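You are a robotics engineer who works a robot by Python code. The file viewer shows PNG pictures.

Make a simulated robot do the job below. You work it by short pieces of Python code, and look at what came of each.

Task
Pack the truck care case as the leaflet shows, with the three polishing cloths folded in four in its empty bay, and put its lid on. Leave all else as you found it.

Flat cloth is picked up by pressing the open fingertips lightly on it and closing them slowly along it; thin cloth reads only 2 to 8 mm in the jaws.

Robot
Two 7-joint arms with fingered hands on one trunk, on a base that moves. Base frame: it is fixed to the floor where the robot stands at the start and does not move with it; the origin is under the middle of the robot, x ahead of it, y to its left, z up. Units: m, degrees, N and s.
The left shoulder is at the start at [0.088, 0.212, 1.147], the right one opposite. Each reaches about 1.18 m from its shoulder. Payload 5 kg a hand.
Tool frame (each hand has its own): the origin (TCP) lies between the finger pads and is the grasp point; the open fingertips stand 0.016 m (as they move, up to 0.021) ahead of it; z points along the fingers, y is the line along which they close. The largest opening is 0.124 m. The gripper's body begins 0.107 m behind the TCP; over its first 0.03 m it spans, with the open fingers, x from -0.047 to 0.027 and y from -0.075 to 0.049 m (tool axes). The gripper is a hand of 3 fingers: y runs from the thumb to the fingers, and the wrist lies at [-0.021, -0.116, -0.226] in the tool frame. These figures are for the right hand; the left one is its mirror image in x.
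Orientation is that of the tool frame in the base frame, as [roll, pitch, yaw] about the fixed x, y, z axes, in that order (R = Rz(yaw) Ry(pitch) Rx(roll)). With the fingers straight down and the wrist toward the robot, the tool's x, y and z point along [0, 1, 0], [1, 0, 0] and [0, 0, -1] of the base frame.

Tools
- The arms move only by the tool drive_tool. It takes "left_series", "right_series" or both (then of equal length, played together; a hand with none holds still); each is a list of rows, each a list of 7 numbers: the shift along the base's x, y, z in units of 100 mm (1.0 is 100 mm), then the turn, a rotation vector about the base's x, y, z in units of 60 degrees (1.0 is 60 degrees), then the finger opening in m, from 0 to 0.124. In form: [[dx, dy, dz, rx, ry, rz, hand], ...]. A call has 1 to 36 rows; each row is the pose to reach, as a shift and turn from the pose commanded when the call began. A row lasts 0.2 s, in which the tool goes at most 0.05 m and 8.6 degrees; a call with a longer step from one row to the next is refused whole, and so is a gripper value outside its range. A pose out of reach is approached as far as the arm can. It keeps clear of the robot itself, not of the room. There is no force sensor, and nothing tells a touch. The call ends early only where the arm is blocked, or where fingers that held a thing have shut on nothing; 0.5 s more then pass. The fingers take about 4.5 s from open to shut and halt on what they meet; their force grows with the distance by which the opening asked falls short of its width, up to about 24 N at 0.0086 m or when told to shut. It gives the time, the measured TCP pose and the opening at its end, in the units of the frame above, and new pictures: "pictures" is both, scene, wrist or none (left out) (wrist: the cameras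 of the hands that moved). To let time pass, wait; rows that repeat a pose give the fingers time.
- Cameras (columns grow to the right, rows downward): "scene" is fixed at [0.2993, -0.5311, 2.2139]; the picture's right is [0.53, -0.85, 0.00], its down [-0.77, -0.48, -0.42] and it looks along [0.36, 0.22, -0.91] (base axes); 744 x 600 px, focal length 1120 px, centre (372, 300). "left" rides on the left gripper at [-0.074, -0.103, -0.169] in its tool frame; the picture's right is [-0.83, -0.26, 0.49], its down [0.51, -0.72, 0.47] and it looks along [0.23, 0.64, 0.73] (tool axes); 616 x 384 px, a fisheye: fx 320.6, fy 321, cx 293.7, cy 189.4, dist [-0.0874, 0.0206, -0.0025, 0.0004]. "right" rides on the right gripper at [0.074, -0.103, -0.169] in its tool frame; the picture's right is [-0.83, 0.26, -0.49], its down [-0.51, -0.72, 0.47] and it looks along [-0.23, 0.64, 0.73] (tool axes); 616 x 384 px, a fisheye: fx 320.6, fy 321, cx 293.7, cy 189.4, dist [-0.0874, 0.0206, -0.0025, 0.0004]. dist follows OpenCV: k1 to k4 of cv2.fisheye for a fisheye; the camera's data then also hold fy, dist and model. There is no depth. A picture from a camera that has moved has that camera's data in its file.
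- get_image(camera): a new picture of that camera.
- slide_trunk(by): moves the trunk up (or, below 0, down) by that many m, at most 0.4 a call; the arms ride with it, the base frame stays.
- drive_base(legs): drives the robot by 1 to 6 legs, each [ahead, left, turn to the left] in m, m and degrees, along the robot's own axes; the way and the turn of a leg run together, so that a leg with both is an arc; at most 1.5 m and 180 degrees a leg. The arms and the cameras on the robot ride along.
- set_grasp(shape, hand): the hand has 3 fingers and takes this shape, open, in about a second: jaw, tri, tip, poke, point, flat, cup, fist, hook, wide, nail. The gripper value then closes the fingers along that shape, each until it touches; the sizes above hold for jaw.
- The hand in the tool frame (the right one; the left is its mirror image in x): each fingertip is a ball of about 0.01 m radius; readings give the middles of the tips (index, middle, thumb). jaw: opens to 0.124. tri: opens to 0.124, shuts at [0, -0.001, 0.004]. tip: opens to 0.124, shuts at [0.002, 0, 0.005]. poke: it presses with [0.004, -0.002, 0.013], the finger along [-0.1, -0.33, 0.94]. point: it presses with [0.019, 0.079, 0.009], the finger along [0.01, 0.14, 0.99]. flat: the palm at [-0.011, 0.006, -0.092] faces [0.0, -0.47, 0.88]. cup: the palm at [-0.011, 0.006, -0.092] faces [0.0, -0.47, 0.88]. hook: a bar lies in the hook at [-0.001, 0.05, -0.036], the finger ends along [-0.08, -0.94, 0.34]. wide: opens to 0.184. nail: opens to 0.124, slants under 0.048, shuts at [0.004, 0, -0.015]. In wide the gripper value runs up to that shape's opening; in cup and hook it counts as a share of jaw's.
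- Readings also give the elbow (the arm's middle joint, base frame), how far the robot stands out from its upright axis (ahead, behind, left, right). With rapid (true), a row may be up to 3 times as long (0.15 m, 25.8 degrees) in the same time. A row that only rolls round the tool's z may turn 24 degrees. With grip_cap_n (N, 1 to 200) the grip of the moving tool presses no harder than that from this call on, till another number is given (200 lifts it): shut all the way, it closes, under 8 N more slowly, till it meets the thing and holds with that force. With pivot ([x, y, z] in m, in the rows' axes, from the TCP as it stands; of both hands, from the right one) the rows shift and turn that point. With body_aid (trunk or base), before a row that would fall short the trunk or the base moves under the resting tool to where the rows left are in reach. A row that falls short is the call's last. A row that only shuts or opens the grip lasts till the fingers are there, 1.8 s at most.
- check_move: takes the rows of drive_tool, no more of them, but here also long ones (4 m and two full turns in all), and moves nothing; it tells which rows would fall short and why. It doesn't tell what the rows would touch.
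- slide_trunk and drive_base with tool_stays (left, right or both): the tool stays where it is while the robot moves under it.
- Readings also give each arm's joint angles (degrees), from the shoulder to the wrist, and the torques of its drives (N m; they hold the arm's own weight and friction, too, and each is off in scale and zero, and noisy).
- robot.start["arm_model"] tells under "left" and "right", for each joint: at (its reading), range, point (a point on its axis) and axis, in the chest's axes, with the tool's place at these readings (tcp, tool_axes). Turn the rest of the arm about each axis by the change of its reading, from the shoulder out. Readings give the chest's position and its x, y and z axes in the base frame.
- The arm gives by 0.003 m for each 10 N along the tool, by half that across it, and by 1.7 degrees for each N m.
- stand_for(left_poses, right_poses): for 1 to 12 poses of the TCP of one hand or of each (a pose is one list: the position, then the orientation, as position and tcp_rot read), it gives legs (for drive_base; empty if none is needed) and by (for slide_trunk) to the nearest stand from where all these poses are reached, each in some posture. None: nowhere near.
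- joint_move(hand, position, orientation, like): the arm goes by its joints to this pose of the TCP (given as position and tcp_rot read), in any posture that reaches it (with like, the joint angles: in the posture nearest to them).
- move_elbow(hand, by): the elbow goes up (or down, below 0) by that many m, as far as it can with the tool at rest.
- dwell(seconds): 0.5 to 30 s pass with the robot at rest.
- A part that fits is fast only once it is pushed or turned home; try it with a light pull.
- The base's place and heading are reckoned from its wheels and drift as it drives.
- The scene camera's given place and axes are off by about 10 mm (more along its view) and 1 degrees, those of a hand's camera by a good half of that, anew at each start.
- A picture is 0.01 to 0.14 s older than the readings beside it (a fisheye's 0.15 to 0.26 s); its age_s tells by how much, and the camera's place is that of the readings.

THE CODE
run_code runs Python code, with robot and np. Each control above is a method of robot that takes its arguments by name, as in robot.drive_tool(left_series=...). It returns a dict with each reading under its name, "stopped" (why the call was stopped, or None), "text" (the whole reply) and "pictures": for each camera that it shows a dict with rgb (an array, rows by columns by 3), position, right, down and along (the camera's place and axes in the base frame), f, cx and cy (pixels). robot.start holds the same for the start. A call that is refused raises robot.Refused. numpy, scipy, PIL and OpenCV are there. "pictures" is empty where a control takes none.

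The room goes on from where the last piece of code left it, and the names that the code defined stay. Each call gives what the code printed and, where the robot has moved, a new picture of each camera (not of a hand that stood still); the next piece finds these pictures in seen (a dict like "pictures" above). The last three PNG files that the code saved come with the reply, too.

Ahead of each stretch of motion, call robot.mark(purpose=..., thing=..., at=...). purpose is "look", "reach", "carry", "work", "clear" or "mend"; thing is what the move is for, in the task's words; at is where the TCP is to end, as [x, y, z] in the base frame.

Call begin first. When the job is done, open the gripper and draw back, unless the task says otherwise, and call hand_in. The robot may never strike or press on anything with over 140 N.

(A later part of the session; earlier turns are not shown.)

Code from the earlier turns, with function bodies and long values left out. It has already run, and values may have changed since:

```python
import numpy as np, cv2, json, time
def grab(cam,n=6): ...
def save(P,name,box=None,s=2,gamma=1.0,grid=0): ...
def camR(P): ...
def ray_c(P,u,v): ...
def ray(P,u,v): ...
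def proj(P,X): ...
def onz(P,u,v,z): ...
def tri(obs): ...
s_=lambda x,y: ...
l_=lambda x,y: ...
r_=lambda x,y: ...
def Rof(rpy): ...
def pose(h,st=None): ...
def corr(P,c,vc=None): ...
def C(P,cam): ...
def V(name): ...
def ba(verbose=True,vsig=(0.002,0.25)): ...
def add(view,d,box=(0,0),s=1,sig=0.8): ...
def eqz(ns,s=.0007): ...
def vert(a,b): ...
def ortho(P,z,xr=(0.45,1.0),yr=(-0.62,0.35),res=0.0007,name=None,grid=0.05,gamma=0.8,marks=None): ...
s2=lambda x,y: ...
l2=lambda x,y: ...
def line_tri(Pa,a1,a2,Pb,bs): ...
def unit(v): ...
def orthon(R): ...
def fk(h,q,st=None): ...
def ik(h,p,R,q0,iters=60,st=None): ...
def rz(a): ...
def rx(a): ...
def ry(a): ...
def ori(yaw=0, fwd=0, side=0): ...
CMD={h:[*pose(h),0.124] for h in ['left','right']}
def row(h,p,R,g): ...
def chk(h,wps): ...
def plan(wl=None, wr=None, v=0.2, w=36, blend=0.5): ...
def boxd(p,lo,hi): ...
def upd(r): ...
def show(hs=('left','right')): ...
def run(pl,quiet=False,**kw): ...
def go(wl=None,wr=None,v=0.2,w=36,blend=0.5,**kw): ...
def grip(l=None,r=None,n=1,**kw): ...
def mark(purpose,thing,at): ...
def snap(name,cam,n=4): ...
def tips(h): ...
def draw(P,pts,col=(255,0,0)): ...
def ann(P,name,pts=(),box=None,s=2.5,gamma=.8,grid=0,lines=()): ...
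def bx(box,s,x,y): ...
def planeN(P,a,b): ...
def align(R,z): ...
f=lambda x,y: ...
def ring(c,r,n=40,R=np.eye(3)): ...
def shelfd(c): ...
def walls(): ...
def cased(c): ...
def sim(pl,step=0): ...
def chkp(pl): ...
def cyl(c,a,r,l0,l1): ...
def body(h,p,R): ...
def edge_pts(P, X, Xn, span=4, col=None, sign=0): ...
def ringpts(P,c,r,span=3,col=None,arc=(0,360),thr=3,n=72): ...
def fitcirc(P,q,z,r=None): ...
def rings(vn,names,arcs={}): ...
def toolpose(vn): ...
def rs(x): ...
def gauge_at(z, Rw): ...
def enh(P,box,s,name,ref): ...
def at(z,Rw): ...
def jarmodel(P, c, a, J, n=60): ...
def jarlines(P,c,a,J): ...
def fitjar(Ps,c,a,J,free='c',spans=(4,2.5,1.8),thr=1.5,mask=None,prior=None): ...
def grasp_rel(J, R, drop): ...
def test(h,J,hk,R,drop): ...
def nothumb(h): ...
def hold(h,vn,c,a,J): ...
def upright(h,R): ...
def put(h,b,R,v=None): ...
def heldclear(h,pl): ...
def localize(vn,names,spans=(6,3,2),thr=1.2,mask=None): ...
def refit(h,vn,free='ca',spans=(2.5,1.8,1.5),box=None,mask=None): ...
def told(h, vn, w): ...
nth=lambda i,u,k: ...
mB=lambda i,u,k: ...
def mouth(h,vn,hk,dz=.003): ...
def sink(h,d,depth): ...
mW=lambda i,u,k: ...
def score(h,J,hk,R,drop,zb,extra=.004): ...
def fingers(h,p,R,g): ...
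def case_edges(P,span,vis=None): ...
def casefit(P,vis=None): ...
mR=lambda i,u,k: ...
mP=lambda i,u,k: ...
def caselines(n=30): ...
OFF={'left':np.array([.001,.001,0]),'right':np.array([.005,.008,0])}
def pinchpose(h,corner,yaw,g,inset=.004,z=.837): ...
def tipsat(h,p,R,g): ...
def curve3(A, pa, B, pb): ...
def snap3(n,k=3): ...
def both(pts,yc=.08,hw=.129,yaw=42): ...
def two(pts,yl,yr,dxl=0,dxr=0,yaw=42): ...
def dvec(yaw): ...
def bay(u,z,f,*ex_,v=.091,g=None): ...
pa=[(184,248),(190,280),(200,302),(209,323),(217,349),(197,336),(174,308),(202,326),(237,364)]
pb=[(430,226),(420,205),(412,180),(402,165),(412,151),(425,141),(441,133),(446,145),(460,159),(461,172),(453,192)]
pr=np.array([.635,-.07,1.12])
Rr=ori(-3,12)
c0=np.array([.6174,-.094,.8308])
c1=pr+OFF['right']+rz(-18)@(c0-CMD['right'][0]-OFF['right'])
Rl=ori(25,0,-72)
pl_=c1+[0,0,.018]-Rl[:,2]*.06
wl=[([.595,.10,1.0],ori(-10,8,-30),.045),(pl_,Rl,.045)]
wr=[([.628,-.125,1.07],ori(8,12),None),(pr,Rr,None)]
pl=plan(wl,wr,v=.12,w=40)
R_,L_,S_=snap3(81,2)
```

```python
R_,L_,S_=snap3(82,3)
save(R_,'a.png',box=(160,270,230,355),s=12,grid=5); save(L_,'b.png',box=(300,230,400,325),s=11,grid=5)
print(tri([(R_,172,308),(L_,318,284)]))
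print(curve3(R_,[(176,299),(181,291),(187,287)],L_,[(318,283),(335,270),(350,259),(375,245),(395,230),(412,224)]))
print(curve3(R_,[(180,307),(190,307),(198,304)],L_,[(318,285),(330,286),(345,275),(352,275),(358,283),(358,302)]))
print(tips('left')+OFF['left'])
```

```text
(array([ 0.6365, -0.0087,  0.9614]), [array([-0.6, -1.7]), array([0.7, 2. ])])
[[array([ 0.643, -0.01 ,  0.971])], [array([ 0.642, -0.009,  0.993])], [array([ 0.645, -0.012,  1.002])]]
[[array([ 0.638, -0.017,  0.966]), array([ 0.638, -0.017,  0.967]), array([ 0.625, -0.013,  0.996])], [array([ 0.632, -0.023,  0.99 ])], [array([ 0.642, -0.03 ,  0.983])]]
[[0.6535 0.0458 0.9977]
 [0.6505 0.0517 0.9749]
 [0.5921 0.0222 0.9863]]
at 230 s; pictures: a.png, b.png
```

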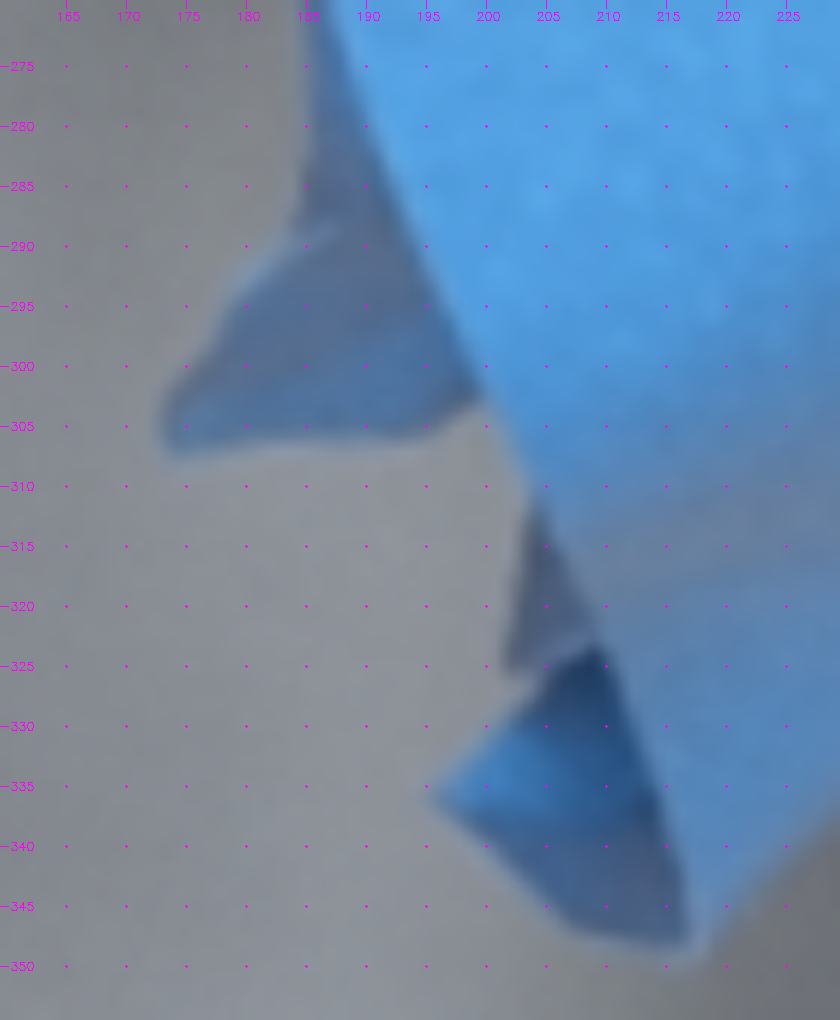

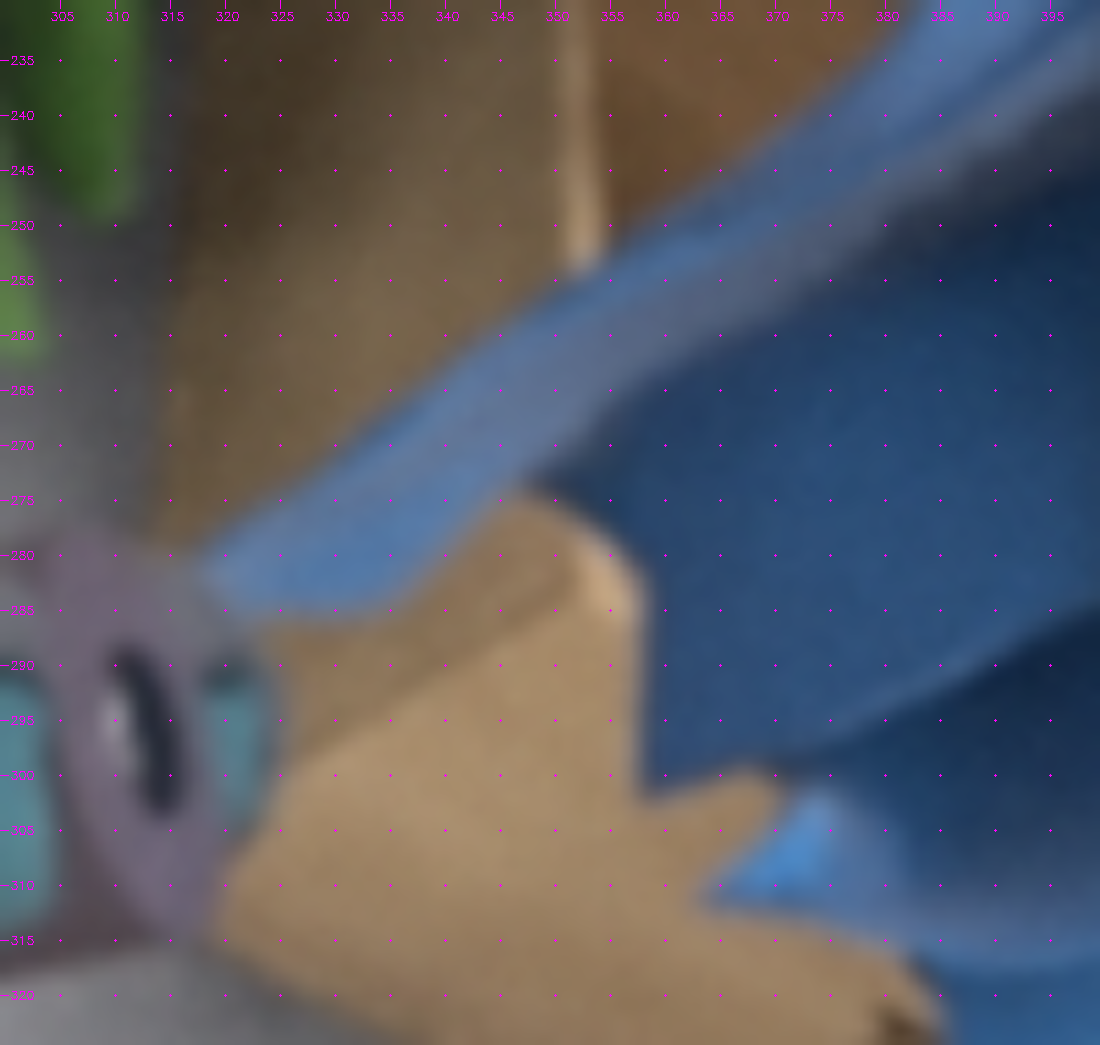

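```python
print(proj(R_,tips('left')+OFF['left']))
Rl=ori(15,0,-74); pt=np.array([.639,-.020,.973])-OFF['left']
pl=plan([(pt-Rl[:,2]*.03,Rl,.034,.07),(pt,Rl,.034,.05)],None,blend=.3); sim(pl)
mark('mend','hanging corner of the blue cloth',pt)
run(pl)
R_,L_,S_=snap3(83,2)
ann(R_,'a.png',box=(110,230,250,370),s=7,grid=10,pts=tips('left')+OFF['left']); save(L_,'b.png',box=(240,170,400,330),s=6,grid=10)
```

```text
[[135.0747 253.0619]
 [126.0514 262.7912]
 [132.7975 322.5683]]
left 8 rows; clear shelf 0.169 case 0.207 fingers-case 0.138 table 0.124; ik err 0.0001; max dq 4 [ 83.  39. -58. 115.  18. -39. 124.]
 hands apart: min 0.119 at row 7, end 0.119
t 232.2 chest [-0.0807, 0.0504, 1.1622]
left pos [ 0.6392 -0.0211  0.9729] dev mm [ 1.2 -0.1 -0.1] deg [ 0.  -0.1 -0.2] grip 0.0344 q [82.7, 38.5, -58.0, 114.4, 18.9, -38.4, 123.8] elbow [0.2498, 0.5349, 0.912] tau [32.59, 8.1, 22.38, 8.11, -1.25, 1.3, -0.46]
at 232 s; pictures: scene, left, a.png, b.png
```

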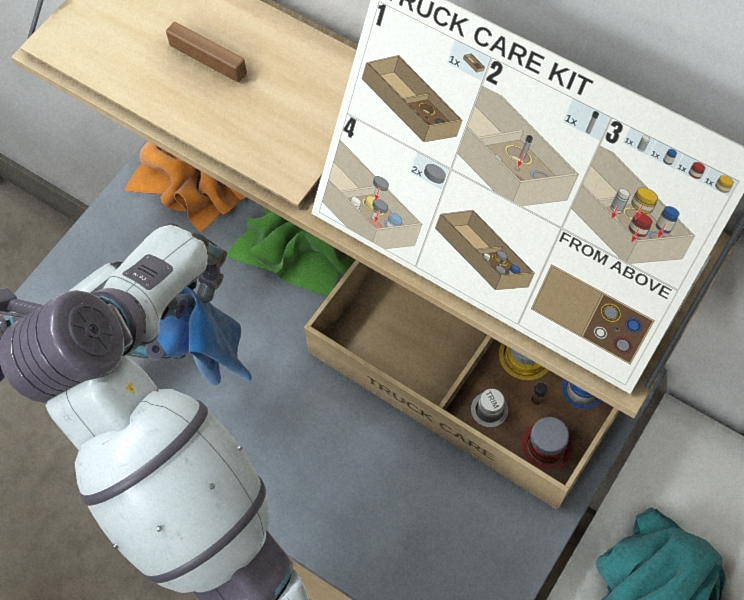

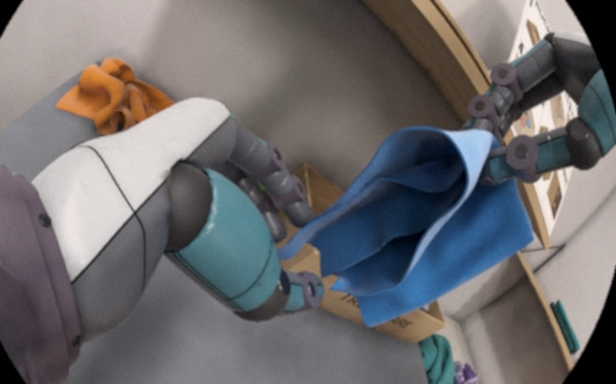

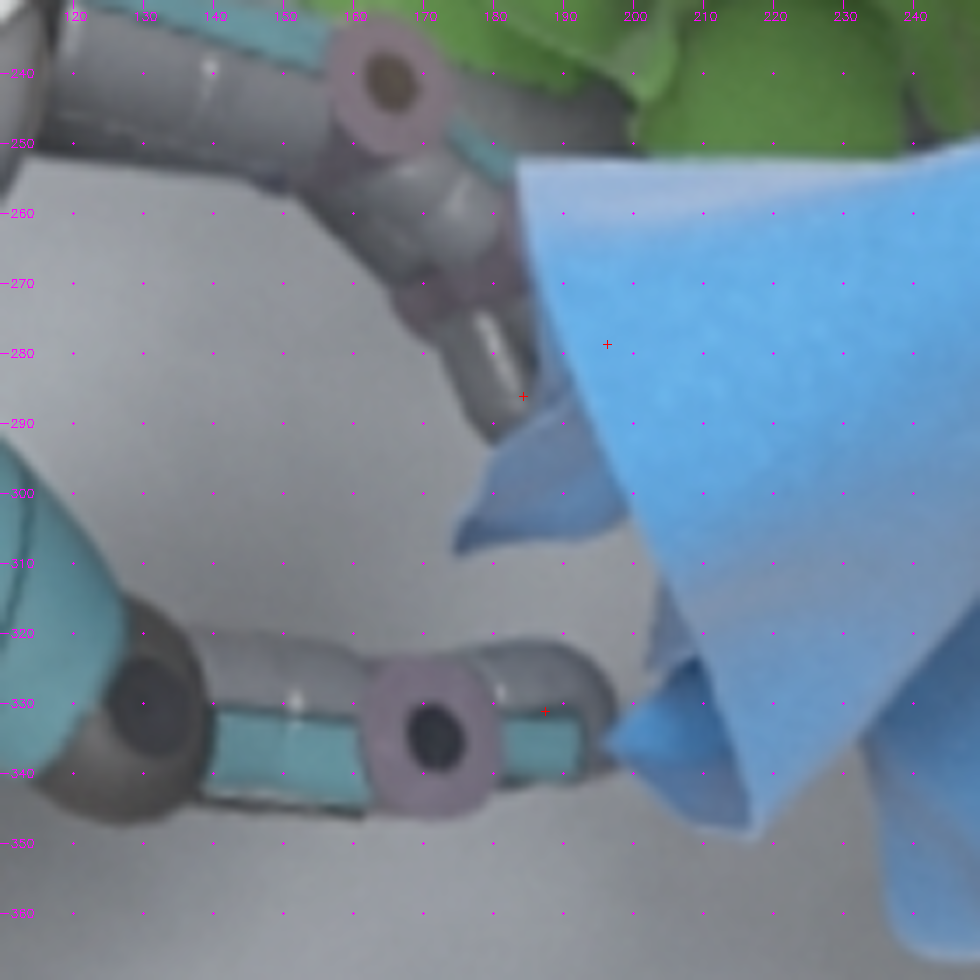

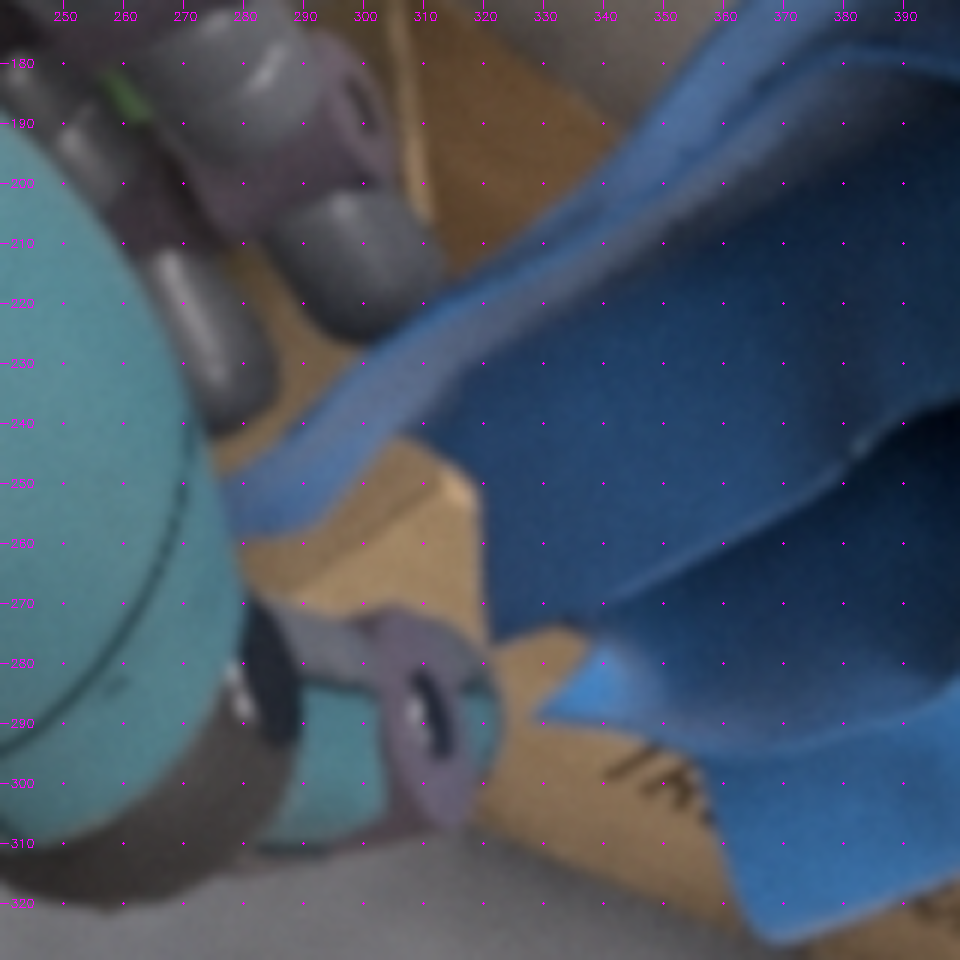

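```python
pt2=pt+[.001,.002,.009]
run({'left':[(pt+(pt2-pt)*min(1,(i+1)/2),Rl,g) for i,g in enumerate([.029,.024,.019,.014,.009,.004,0,0,0])]})
R_,L_,S_=snap3(84,2)
ann(R_,'a.png',box=(110,230,250,370),s=7,grid=10); save(L_,'b.png',box=(240,170,400,330),s=6,grid=10)
```

```text
t 235.6 chest [-0.0809, 0.0505, 1.1631]
left pos [ 0.6403 -0.0194  0.9815] dev mm [ 1.3 -0.4 -0.5] deg [-0.1 -0.1 -0.2] grip 0.0053 q [83.7, 38.9, -58.4, 114.6, 19.5, -38.6, 124.3] elbow [0.2529, 0.5379, 0.92] tau [33.01, 8.63, 21.24, 6.38, -1.13, 1.3, -0.68]
at 236 s; pictures: scene, left, a.png, b.png
```

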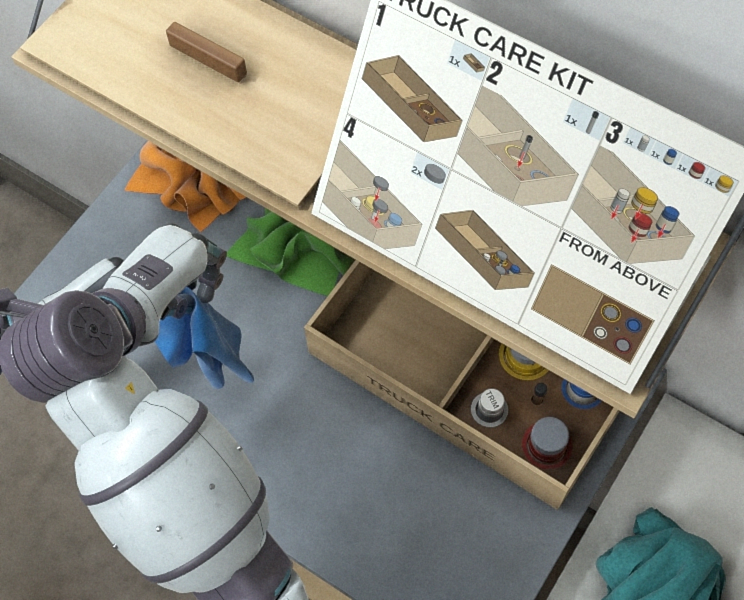

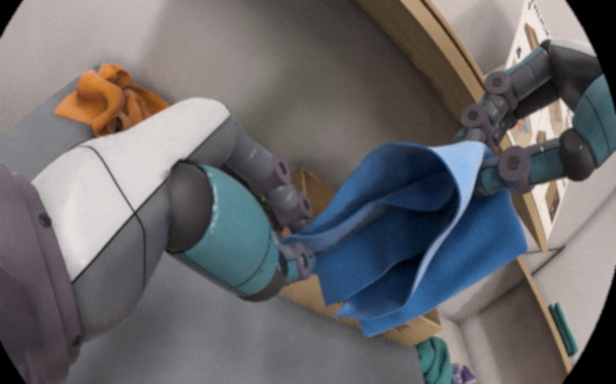

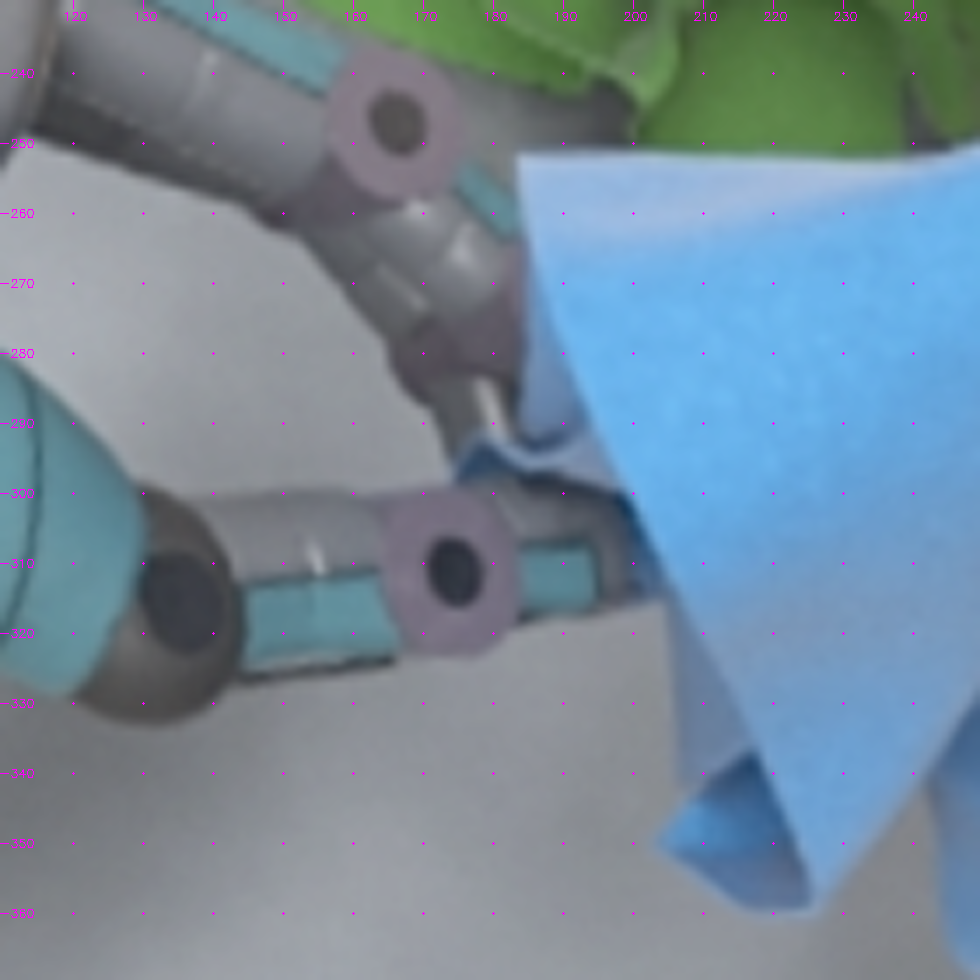

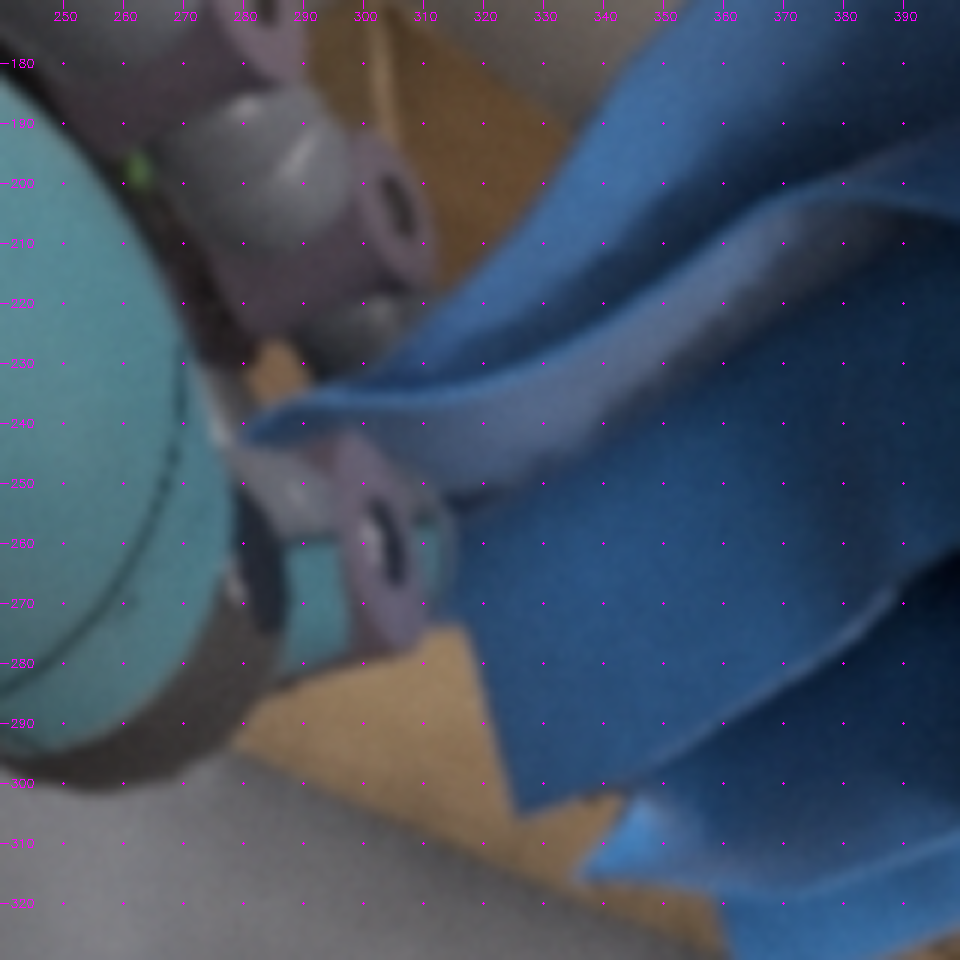

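```python
wl=[([.625,.045,1.08],ori(5,0,-55),0.),([.615,.06,1.13],ori(0,0,-45),0.,.12,.8),([.585,.11,1.235],ori(-10,5,-35),0.)]
wr=[([.635,-.08,1.05],ori(3,8,8),0.),([.632,-.085,1.03],ori(5,6,12),.04,.12,.8),([.595,-.06,1.02],ori(0,3,45),.04)]
pl=plan(wl,wr,v=.12,w=36); sim(pl,4)
```

```text
left 0 [ 0.638 -0.016  0.986] [ 85.  40. -59. 115.  21. -39. 124.] elbow [0.25 0.54 0.93] wrist [0.47  0.169 1.03 ] shelf 0.159 case 0.215 fing 0.153
left 4 [0.629 0.028 1.054] [104.  48. -68. 116.  49. -43. 106.] elbow [0.27 0.59 1.05] wrist [0.486 0.217 1.147] shelf 0.100 case 0.287 fing 0.224
left 8 [0.619 0.054 1.112] [116.  49. -70. 113.  69. -51.  88.] elbow [0.28 0.6  1.13] wrist [0.497 0.234 1.244] shelf 0.083 case 0.345 fing 0.283
left 12 [0.601 0.084 1.18 ] [124.  50. -68. 111.  81. -59.  73.] elbow [0.27 0.6  1.17] wrist [0.492 0.255 1.332] shelf 0.105 case 0.417 fing 0.356
left 16 [0.585 0.11  1.235] [129.  50. -66. 108.  88. -64.  62.] elbow [0.26 0.61 1.2 ] wrist [0.482 0.277 1.397] shelf 0.145 case 0.479 fing 0.418
left 17 rows; clear shelf 0.083 case 0.215 fingers-case 0.153 table 0.136; ik err 0.0001; max dq 8 [129.  50. -66. 108.  88. -64.  62.]
right 0 [ 0.635 -0.07   1.117] [ 107.   36.  -48.  113.   42. -102.   55.] elbow [ 0.33 -0.42  1.06] wrist [ 0.475 -0.085  1.314] shelf 0.076 case 0.292 fing 0.226
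right 4 [ 0.635 -0.077  1.069] [100.  39. -45. 114.  46. -94.  52.] elbow [ 0.3  -0.44  1.03] wrist [ 0.487 -0.125  1.27 ] shelf 0.074 case 0.243 fing 0.181
right 8 [ 0.633 -0.083  1.037] [ 95.  41. -42. 113.  51. -88.  50.] elbow [ 0.28 -0.46  1.  ] wrist [ 0.498 -0.156  1.24 ] shelf 0.086 case 0.210 fing 0.146
right 12 [ 0.615 -0.073  1.025] [ 86.  44. -35. 115.  58. -78.  56.] elbow [ 0.24 -0.48  0.96] wrist [ 0.488 -0.202  1.204] shelf 0.108 case 0.197 fing 0.147
right 16 [ 0.595 -0.06   1.02 ] [ 76.  45. -27. 117.  64. -67.  62.] elbow [ 0.2  -0.49  0.92] wrist [ 0.472 -0.235  1.158] shelf 0.132 case 0.188 fing 0.156
right 17 rows; clear shelf 0.073 case 0.188 fingers-case 0.142 table 0.198; ik err 0.0002; max dq 4 [ 76.  45. -27. 117.  64. -67.  62.]
 hands apart: min 0.060 at row 3, end 0.223
at 236 s; pictures: none, as the robot has not moved
```

```python
wl[0]=([.625,.03,1.08],ori(5,0,-55),0.)
wl[1]=([.618,.04,1.11],ori(0,0,-47),0.,.12,.9)
pl=plan(wl,wr,v=.12,w=36)
mark('mend','blue cloth, to hang open by one corner',wl[-1][0])
run(pl)
R_,L_,S_=snap3(85,1)
save(R_,'a.png',s=2); save(L_,'b.png',s=2)
```

```text
t 239.9 chest [-0.0809, 0.0506, 1.1626]
left pos [0.5856 0.1099 1.2349] dev mm [ 0.6 -0.1 -0.1] deg [-0.2 -0.  -0. ] grip 0.0052 q [127.8, 50.2, -65.1, 108.1, 88.1, -64.6, 62.4] elbow [0.2661, 0.6079, 1.1951] tau [33.38, -2.81, 21.16, -4.05, -0.53, 1.67, -0.35]
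right pos [ 0.5957 -0.06    1.0199] dev mm [ 0.7  0.  -0.1] deg [-0.   0.2  0. ] grip 0.0381 q [75.9, 44.3, -26.8, 117.0, 63.9, -67.6, 61.6] elbow [0.2, -0.484, 0.915] tau [36.41, 13.98, 17.94, 4.81, -0.29, 2.03, -0.38]
at 240 s; pictures: scene, right, left, a.png, b.png
```

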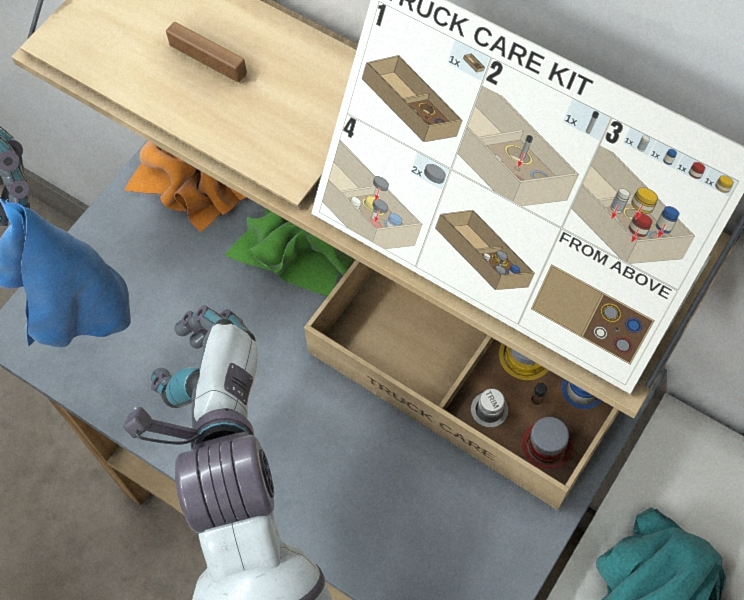

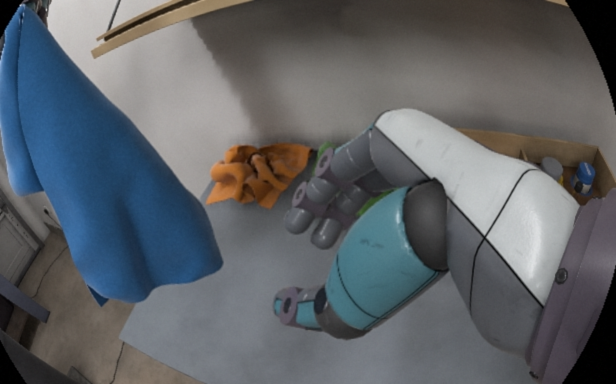

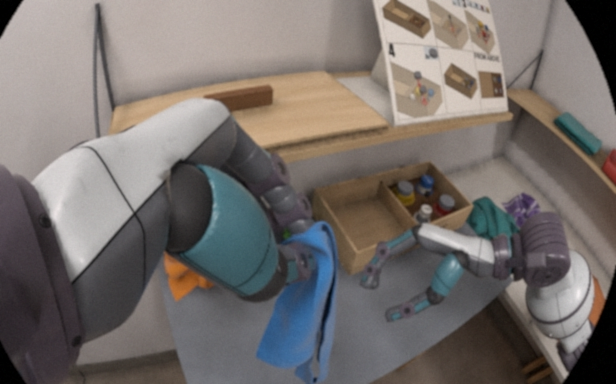

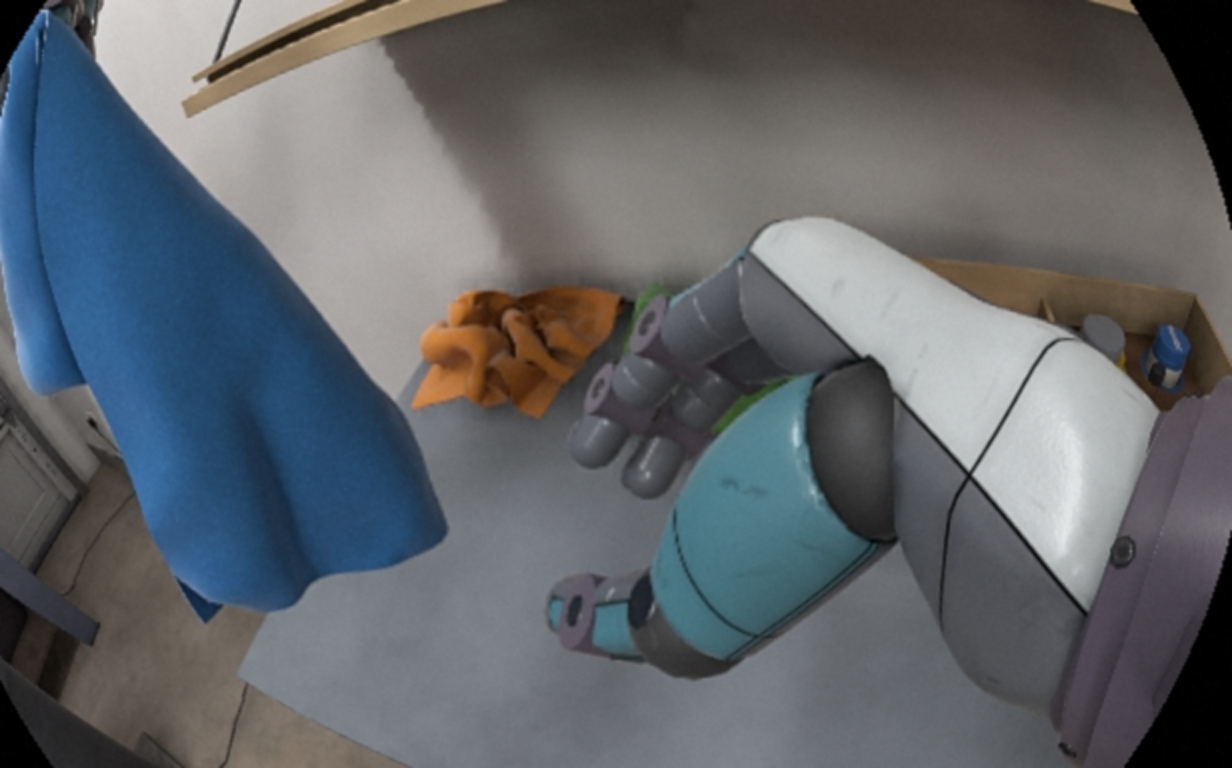

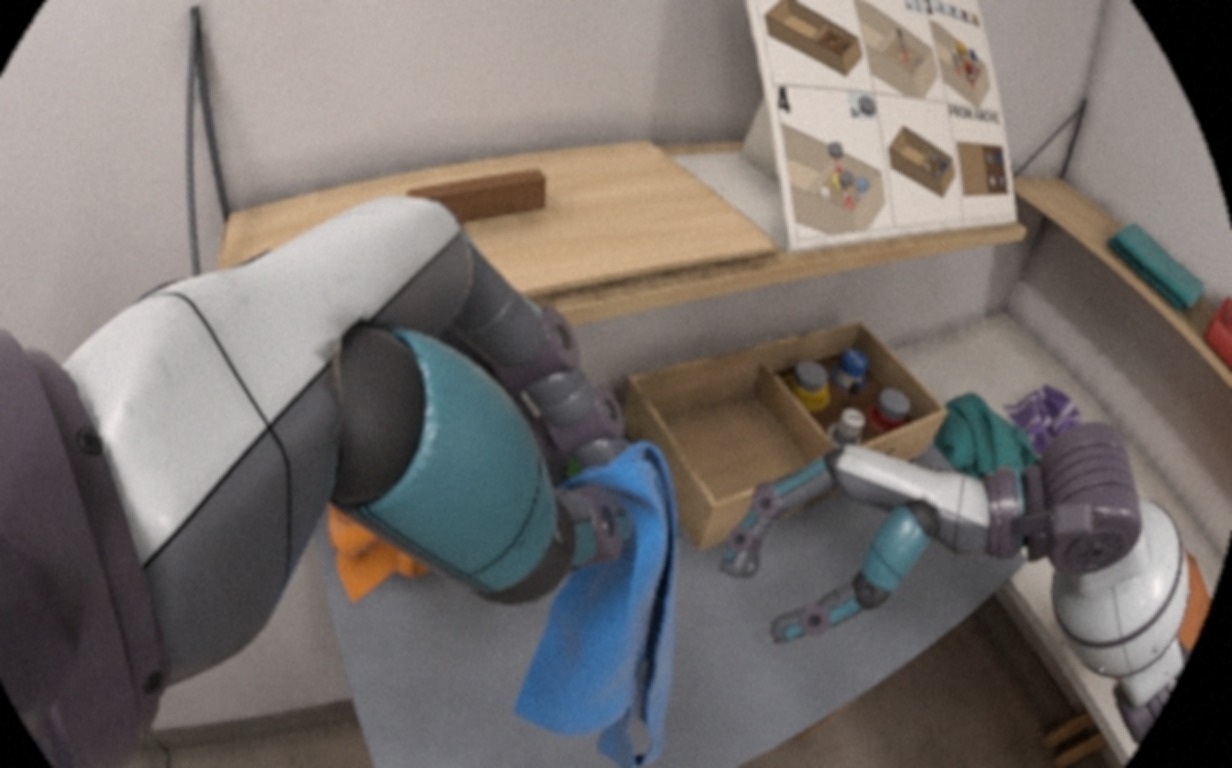

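```python
R_,L_,S_=snap3(86,2)
save(R_,'a.png',box=(0,0,240,330),s=3.5,grid=20,gamma=.6); save(L_,'b.png',box=(240,200,360,384),s=6,grid=10); save(S_,'c.png',box=(0,170,150,360),s=5,grid=10)
print(R_['position'],L_['position'],tips('left')+OFF['left'])
```

```text
[ 0.4865 -0.1171  1.1916] [0.4755 0.1746 1.4109] [[0.5951 0.0964 1.2395]
 [0.5968 0.1191 1.2257]
 [0.5798 0.1102 1.233 ]]
at 241 s; pictures: a.png, b.png, c.png
```

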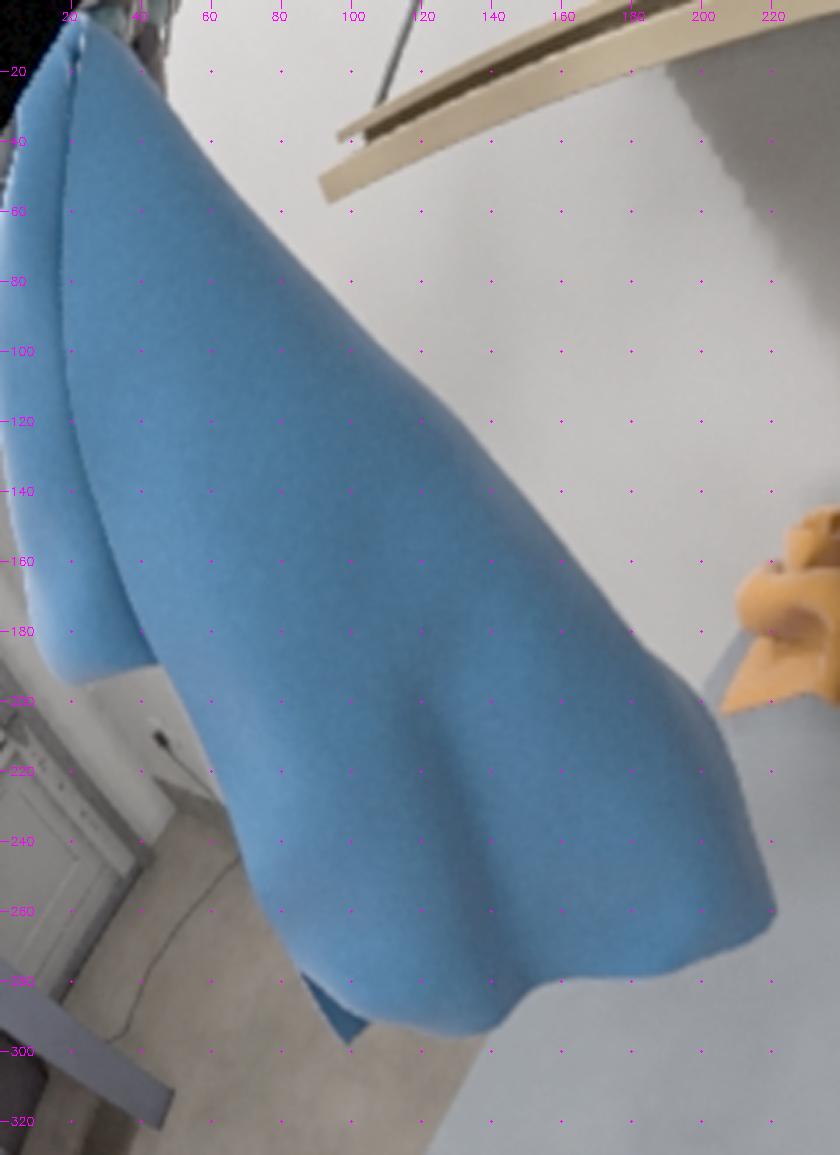

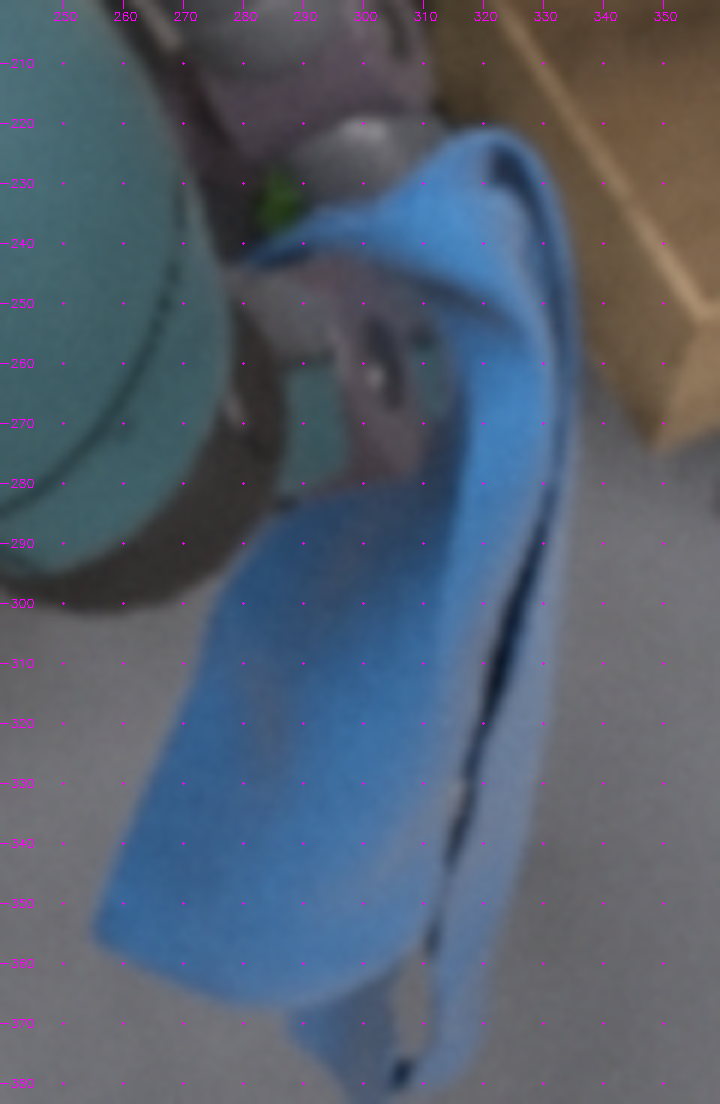

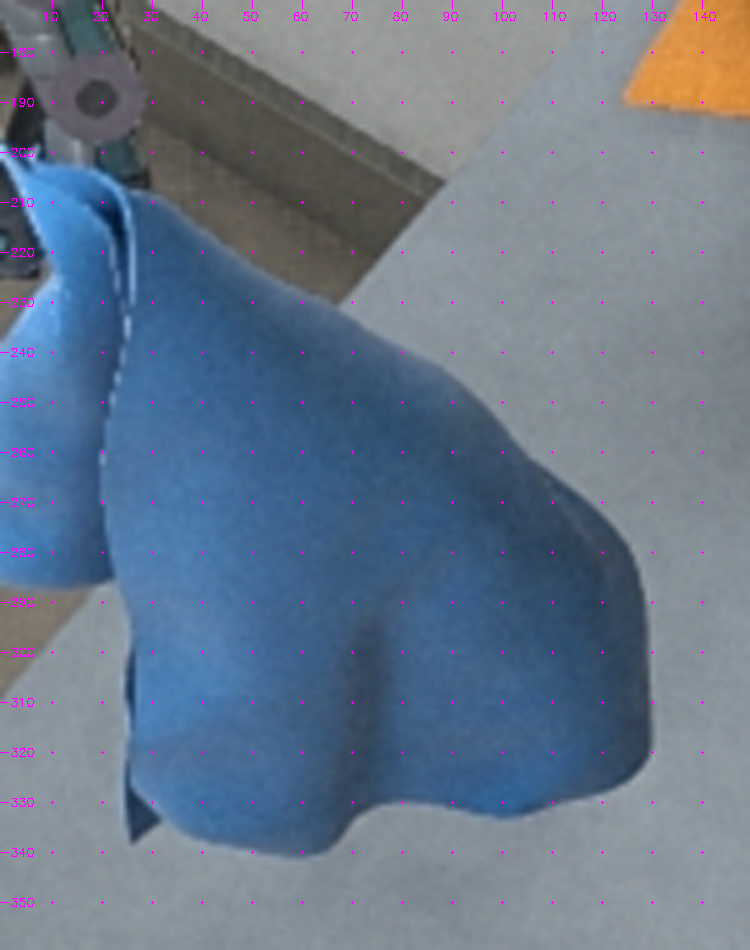

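```python
print('c3',tri([(R_,99,298),(S_,26,338)]))
pb=[(26,235),(21,260),(22,285),(26,300),(26,326),(35,335),(50,339),(62,340),(72,332),(85,330),(102,333),(122,328),(130,318)]
for u in [(20,130),(45,190),(70,250),(85,277),(100,290),(120,294),(137,296),(152,280),(195,277),(221,261)]: print(u,curve3(R_,[u],S_,pb))
print(curve3(L_,[(255,357),(275,365),(290,367),(310,355)],R_,[(5,100),(10,180),(20,195),(45,190),(100,180)]))
save(R_,'a.png',box=(60,240,170,310),s=10,grid=5,gamma=.6); save(S_,'c.png',box=(10,290,80,350),s=12,grid=5,gamma=.6)
```

```text
c3 (array([0.5226, 0.1115, 1.0187]), [array([-0.2,  0.5]), array([ 0.2, -0.3])])
(20, 130) [[array([0.552, 0.085, 1.171]), array([ 0.521, -0.011,  1.181])]]
(45, 190) [[array([0.548, 0.098, 1.123]), array([0.521, 0.004, 1.153])]]
(70, 250) [[array([0.534, 0.099, 1.076]), array([0.52 , 0.035, 1.11 ])]]
(85, 277) [[array([0.526, 0.096, 1.053]), array([0.522, 0.077, 1.066])]]
(100, 290) [[]]
(120, 294) [[array([0.552, 0.159, 0.96 ]), array([0.535, 0.089, 1.018])]]
(137, 296) [[array([0.579, 0.209, 0.889]), array([0.544, 0.084, 1.005])]]
(152, 280) [[array([0.67 , 0.347, 0.743]), array([0.561, 0.072, 1.009])]]
(195, 277) [[array([0.585, 0.051, 0.985])]]
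(221, 261) [[array([0.617, 0.045, 0.968])]]
[[array([0.553, 0.156, 1.154]), array([0.567, 0.153, 1.104])], [array([0.542, 0.143, 1.145]), array([0.548, 0.14 , 1.119])], [array([0.537, 0.131, 1.136]), array([0.539, 0.13 , 1.127])], [array([0.537, 0.114, 1.152]), array([0.542, 0.108, 1.126])]]
at 241 s; pictures: a.png, c.png
```

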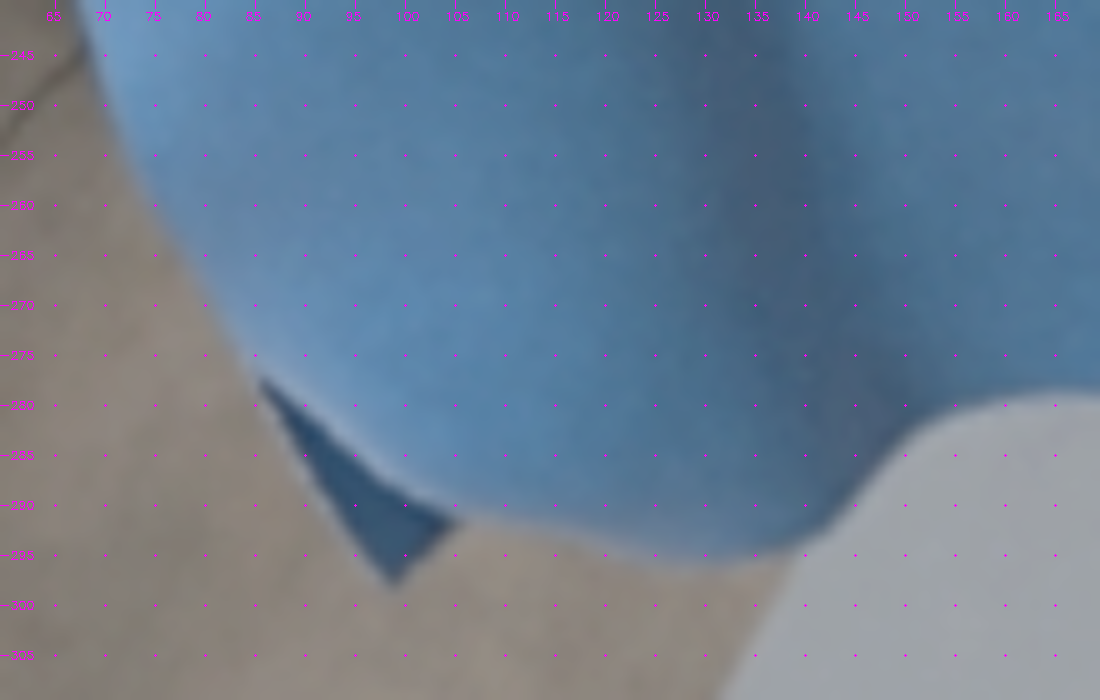

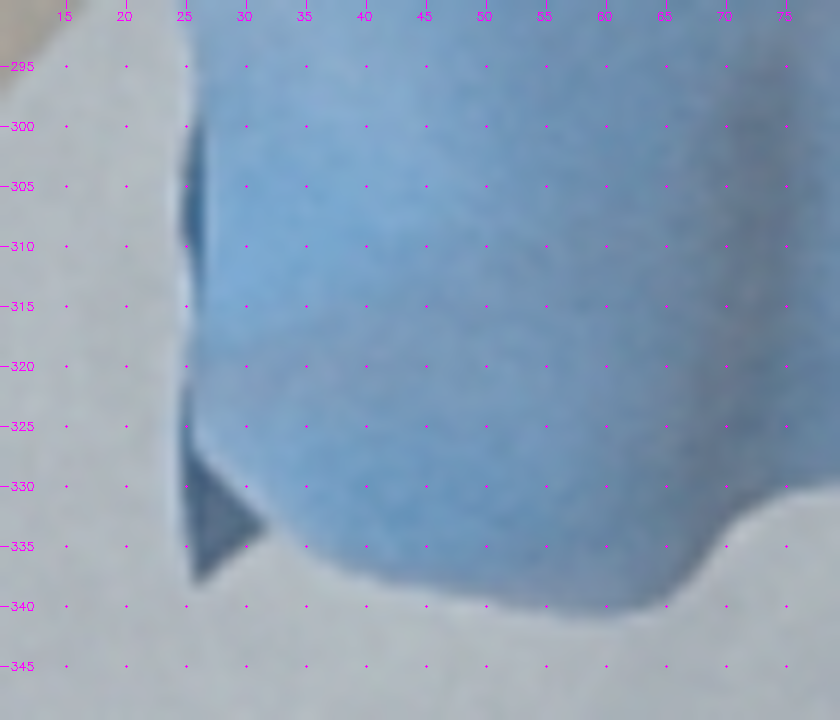

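```python
pl0,Rl0=CMD['left'][0].copy(),CMD['left'][1].copy()
pl1=np.array([.64,.10,1.2]); Rl1=rz(50)@Rl0
cp=pl1+rz(50)@(np.array([.538,.100,1.040])-pl0); Rr=ori(-38,0,68)
pre=cp-OFF['right']-Rr[:,2]*.06
print(cp,pre)
pl=plan([(pl1,Rl1,None)],[(pre,Rr,.05)],v=.1,w=30); sim(pl,3)
mark('mend','lower corners of the blue cloth',pre)
run(pl)
R_,L_,S_=snap3(87,1)
R_,L_,S_=snap3(87,2)
ann(R_,'a.png',s=2,pts=[cp],grid=20); ann(L_,'b.png',box=(200,150,480,384),s=4,pts=[cp],grid=20); ann(S_,'c.png',box=(0,170,250,400),s=4,pts=[cp],grid=20)
```

```text
[0.6174 0.0576 1.005 ] [0.583  0.0064 1.0275]
left 0 [0.586 0.11  1.234] [128.  50. -65. 109.  87. -65.  64.] elbow [0.27 0.61 1.2 ] wrist [0.48  0.275 1.396] shelf 0.144 case 0.479 fing 0.417
left 3 [0.603 0.107 1.224] [131.  49. -69. 113.  73. -70.  84.] elbow [0.27 0.6  1.21] wrist [0.457 0.239 1.385] shelf 0.132 case 0.470 fing 0.403
left 6 [0.622 0.103 1.211] [133.  45. -73. 115.  61. -81. 104.] elbow [0.29 0.57 1.23] wrist [0.444 0.185 1.373] shelf 0.117 case 0.458 fing 0.387
left 9 [0.639 0.1   1.201] [134.  40. -77. 113.  55. -92. 118.] elbow [0.32 0.54 1.24] wrist [0.445 0.133 1.363] shelf 0.097 case 0.445 fing 0.371
left 10 [0.64 0.1  1.2 ] [135.  39. -77. 113.  54. -93. 119.] elbow [0.32 0.54 1.24] wrist [0.446 0.129 1.362] shelf 0.096 case 0.443 fing 0.370
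left 11 rows; clear shelf 0.096 case 0.443 fingers-case 0.370 table 0.419; ik err 0.0001; max dq 8 [135.  39. -77. 113.  54. -93. 119.]
right 0 [ 0.595 -0.058  1.02 ] [ 75.  44. -27. 118.  63. -67.  63.] elbow [ 0.2  -0.48  0.91] wrist [ 0.469 -0.232  1.156] shelf 0.133 case 0.189 fing 0.156
right 3 [ 0.591 -0.039  1.022] [ 70.  41. -25. 124.  48. -66.  80.] elbow [ 0.19 -0.47  0.88] wrist [ 0.429 -0.2    1.135] shelf 0.145 case 0.197 fing 0.165
right 6 [ 0.587 -0.015  1.025] [ 65.  35. -25. 130.  28. -71.  96.] elbow [ 0.18 -0.42  0.83] wrist [ 0.388 -0.149  1.111] shelf 0.160 case 0.209 fing 0.176
right 9 [0.583 0.005 1.027] [ 62.  27. -27. 133.  10. -77. 107.] elbow [ 0.18 -0.36  0.79] wrist [ 0.36  -0.098  1.093] shelf 0.172 case 0.222 fing 0.188
right 10 [0.583 0.006 1.027] [ 62.  26. -27. 133.   9. -77. 108.] elbow [ 0.18 -0.36  0.79] wrist [ 0.358 -0.093  1.092] shelf 0.173 case 0.223 fing 0.190
right 11 rows; clear shelf 0.133 case 0.189 fingers-case 0.156 table 0.185; ik err 0.0001; max dq 7 [ 62.  26. -27. 133.   9. -77. 108.]
 hands apart: min 0.168 at row 10, end 0.168
t 243.9 chest [-0.0811, 0.0506, 1.1627]
left pos [0.6409 0.0997 1.2002] dev mm [ 0.9 -0.3  0.2] deg [0.1 0.1 0.2] grip 0.0052 q [134.3, 38.9, -76.8, 113.1, 54.0, -93.3, 119.3] elbow [0.322, 0.5341, 1.238] tau [34.71, 0.52, 20.3, -3.09, -1.69, 0.96, -0.33]
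right pos [0.5834 0.0066 1.027 ] dev mm [ 0.4  0.2 -0.5] deg [-0.2  0.1  0.1] grip 0.0484 q [61.9, 25.7, -27.0, 133.1, 8.9, -77.1, 107.2] elbow [0.176, -0.355, 0.7851] tau [31.75, 7.49, 11.78, 6.52, -1.07, 1.87, -0.55]
at 244 s; pictures: scene, right, left, a.png, b.png, c.png
```

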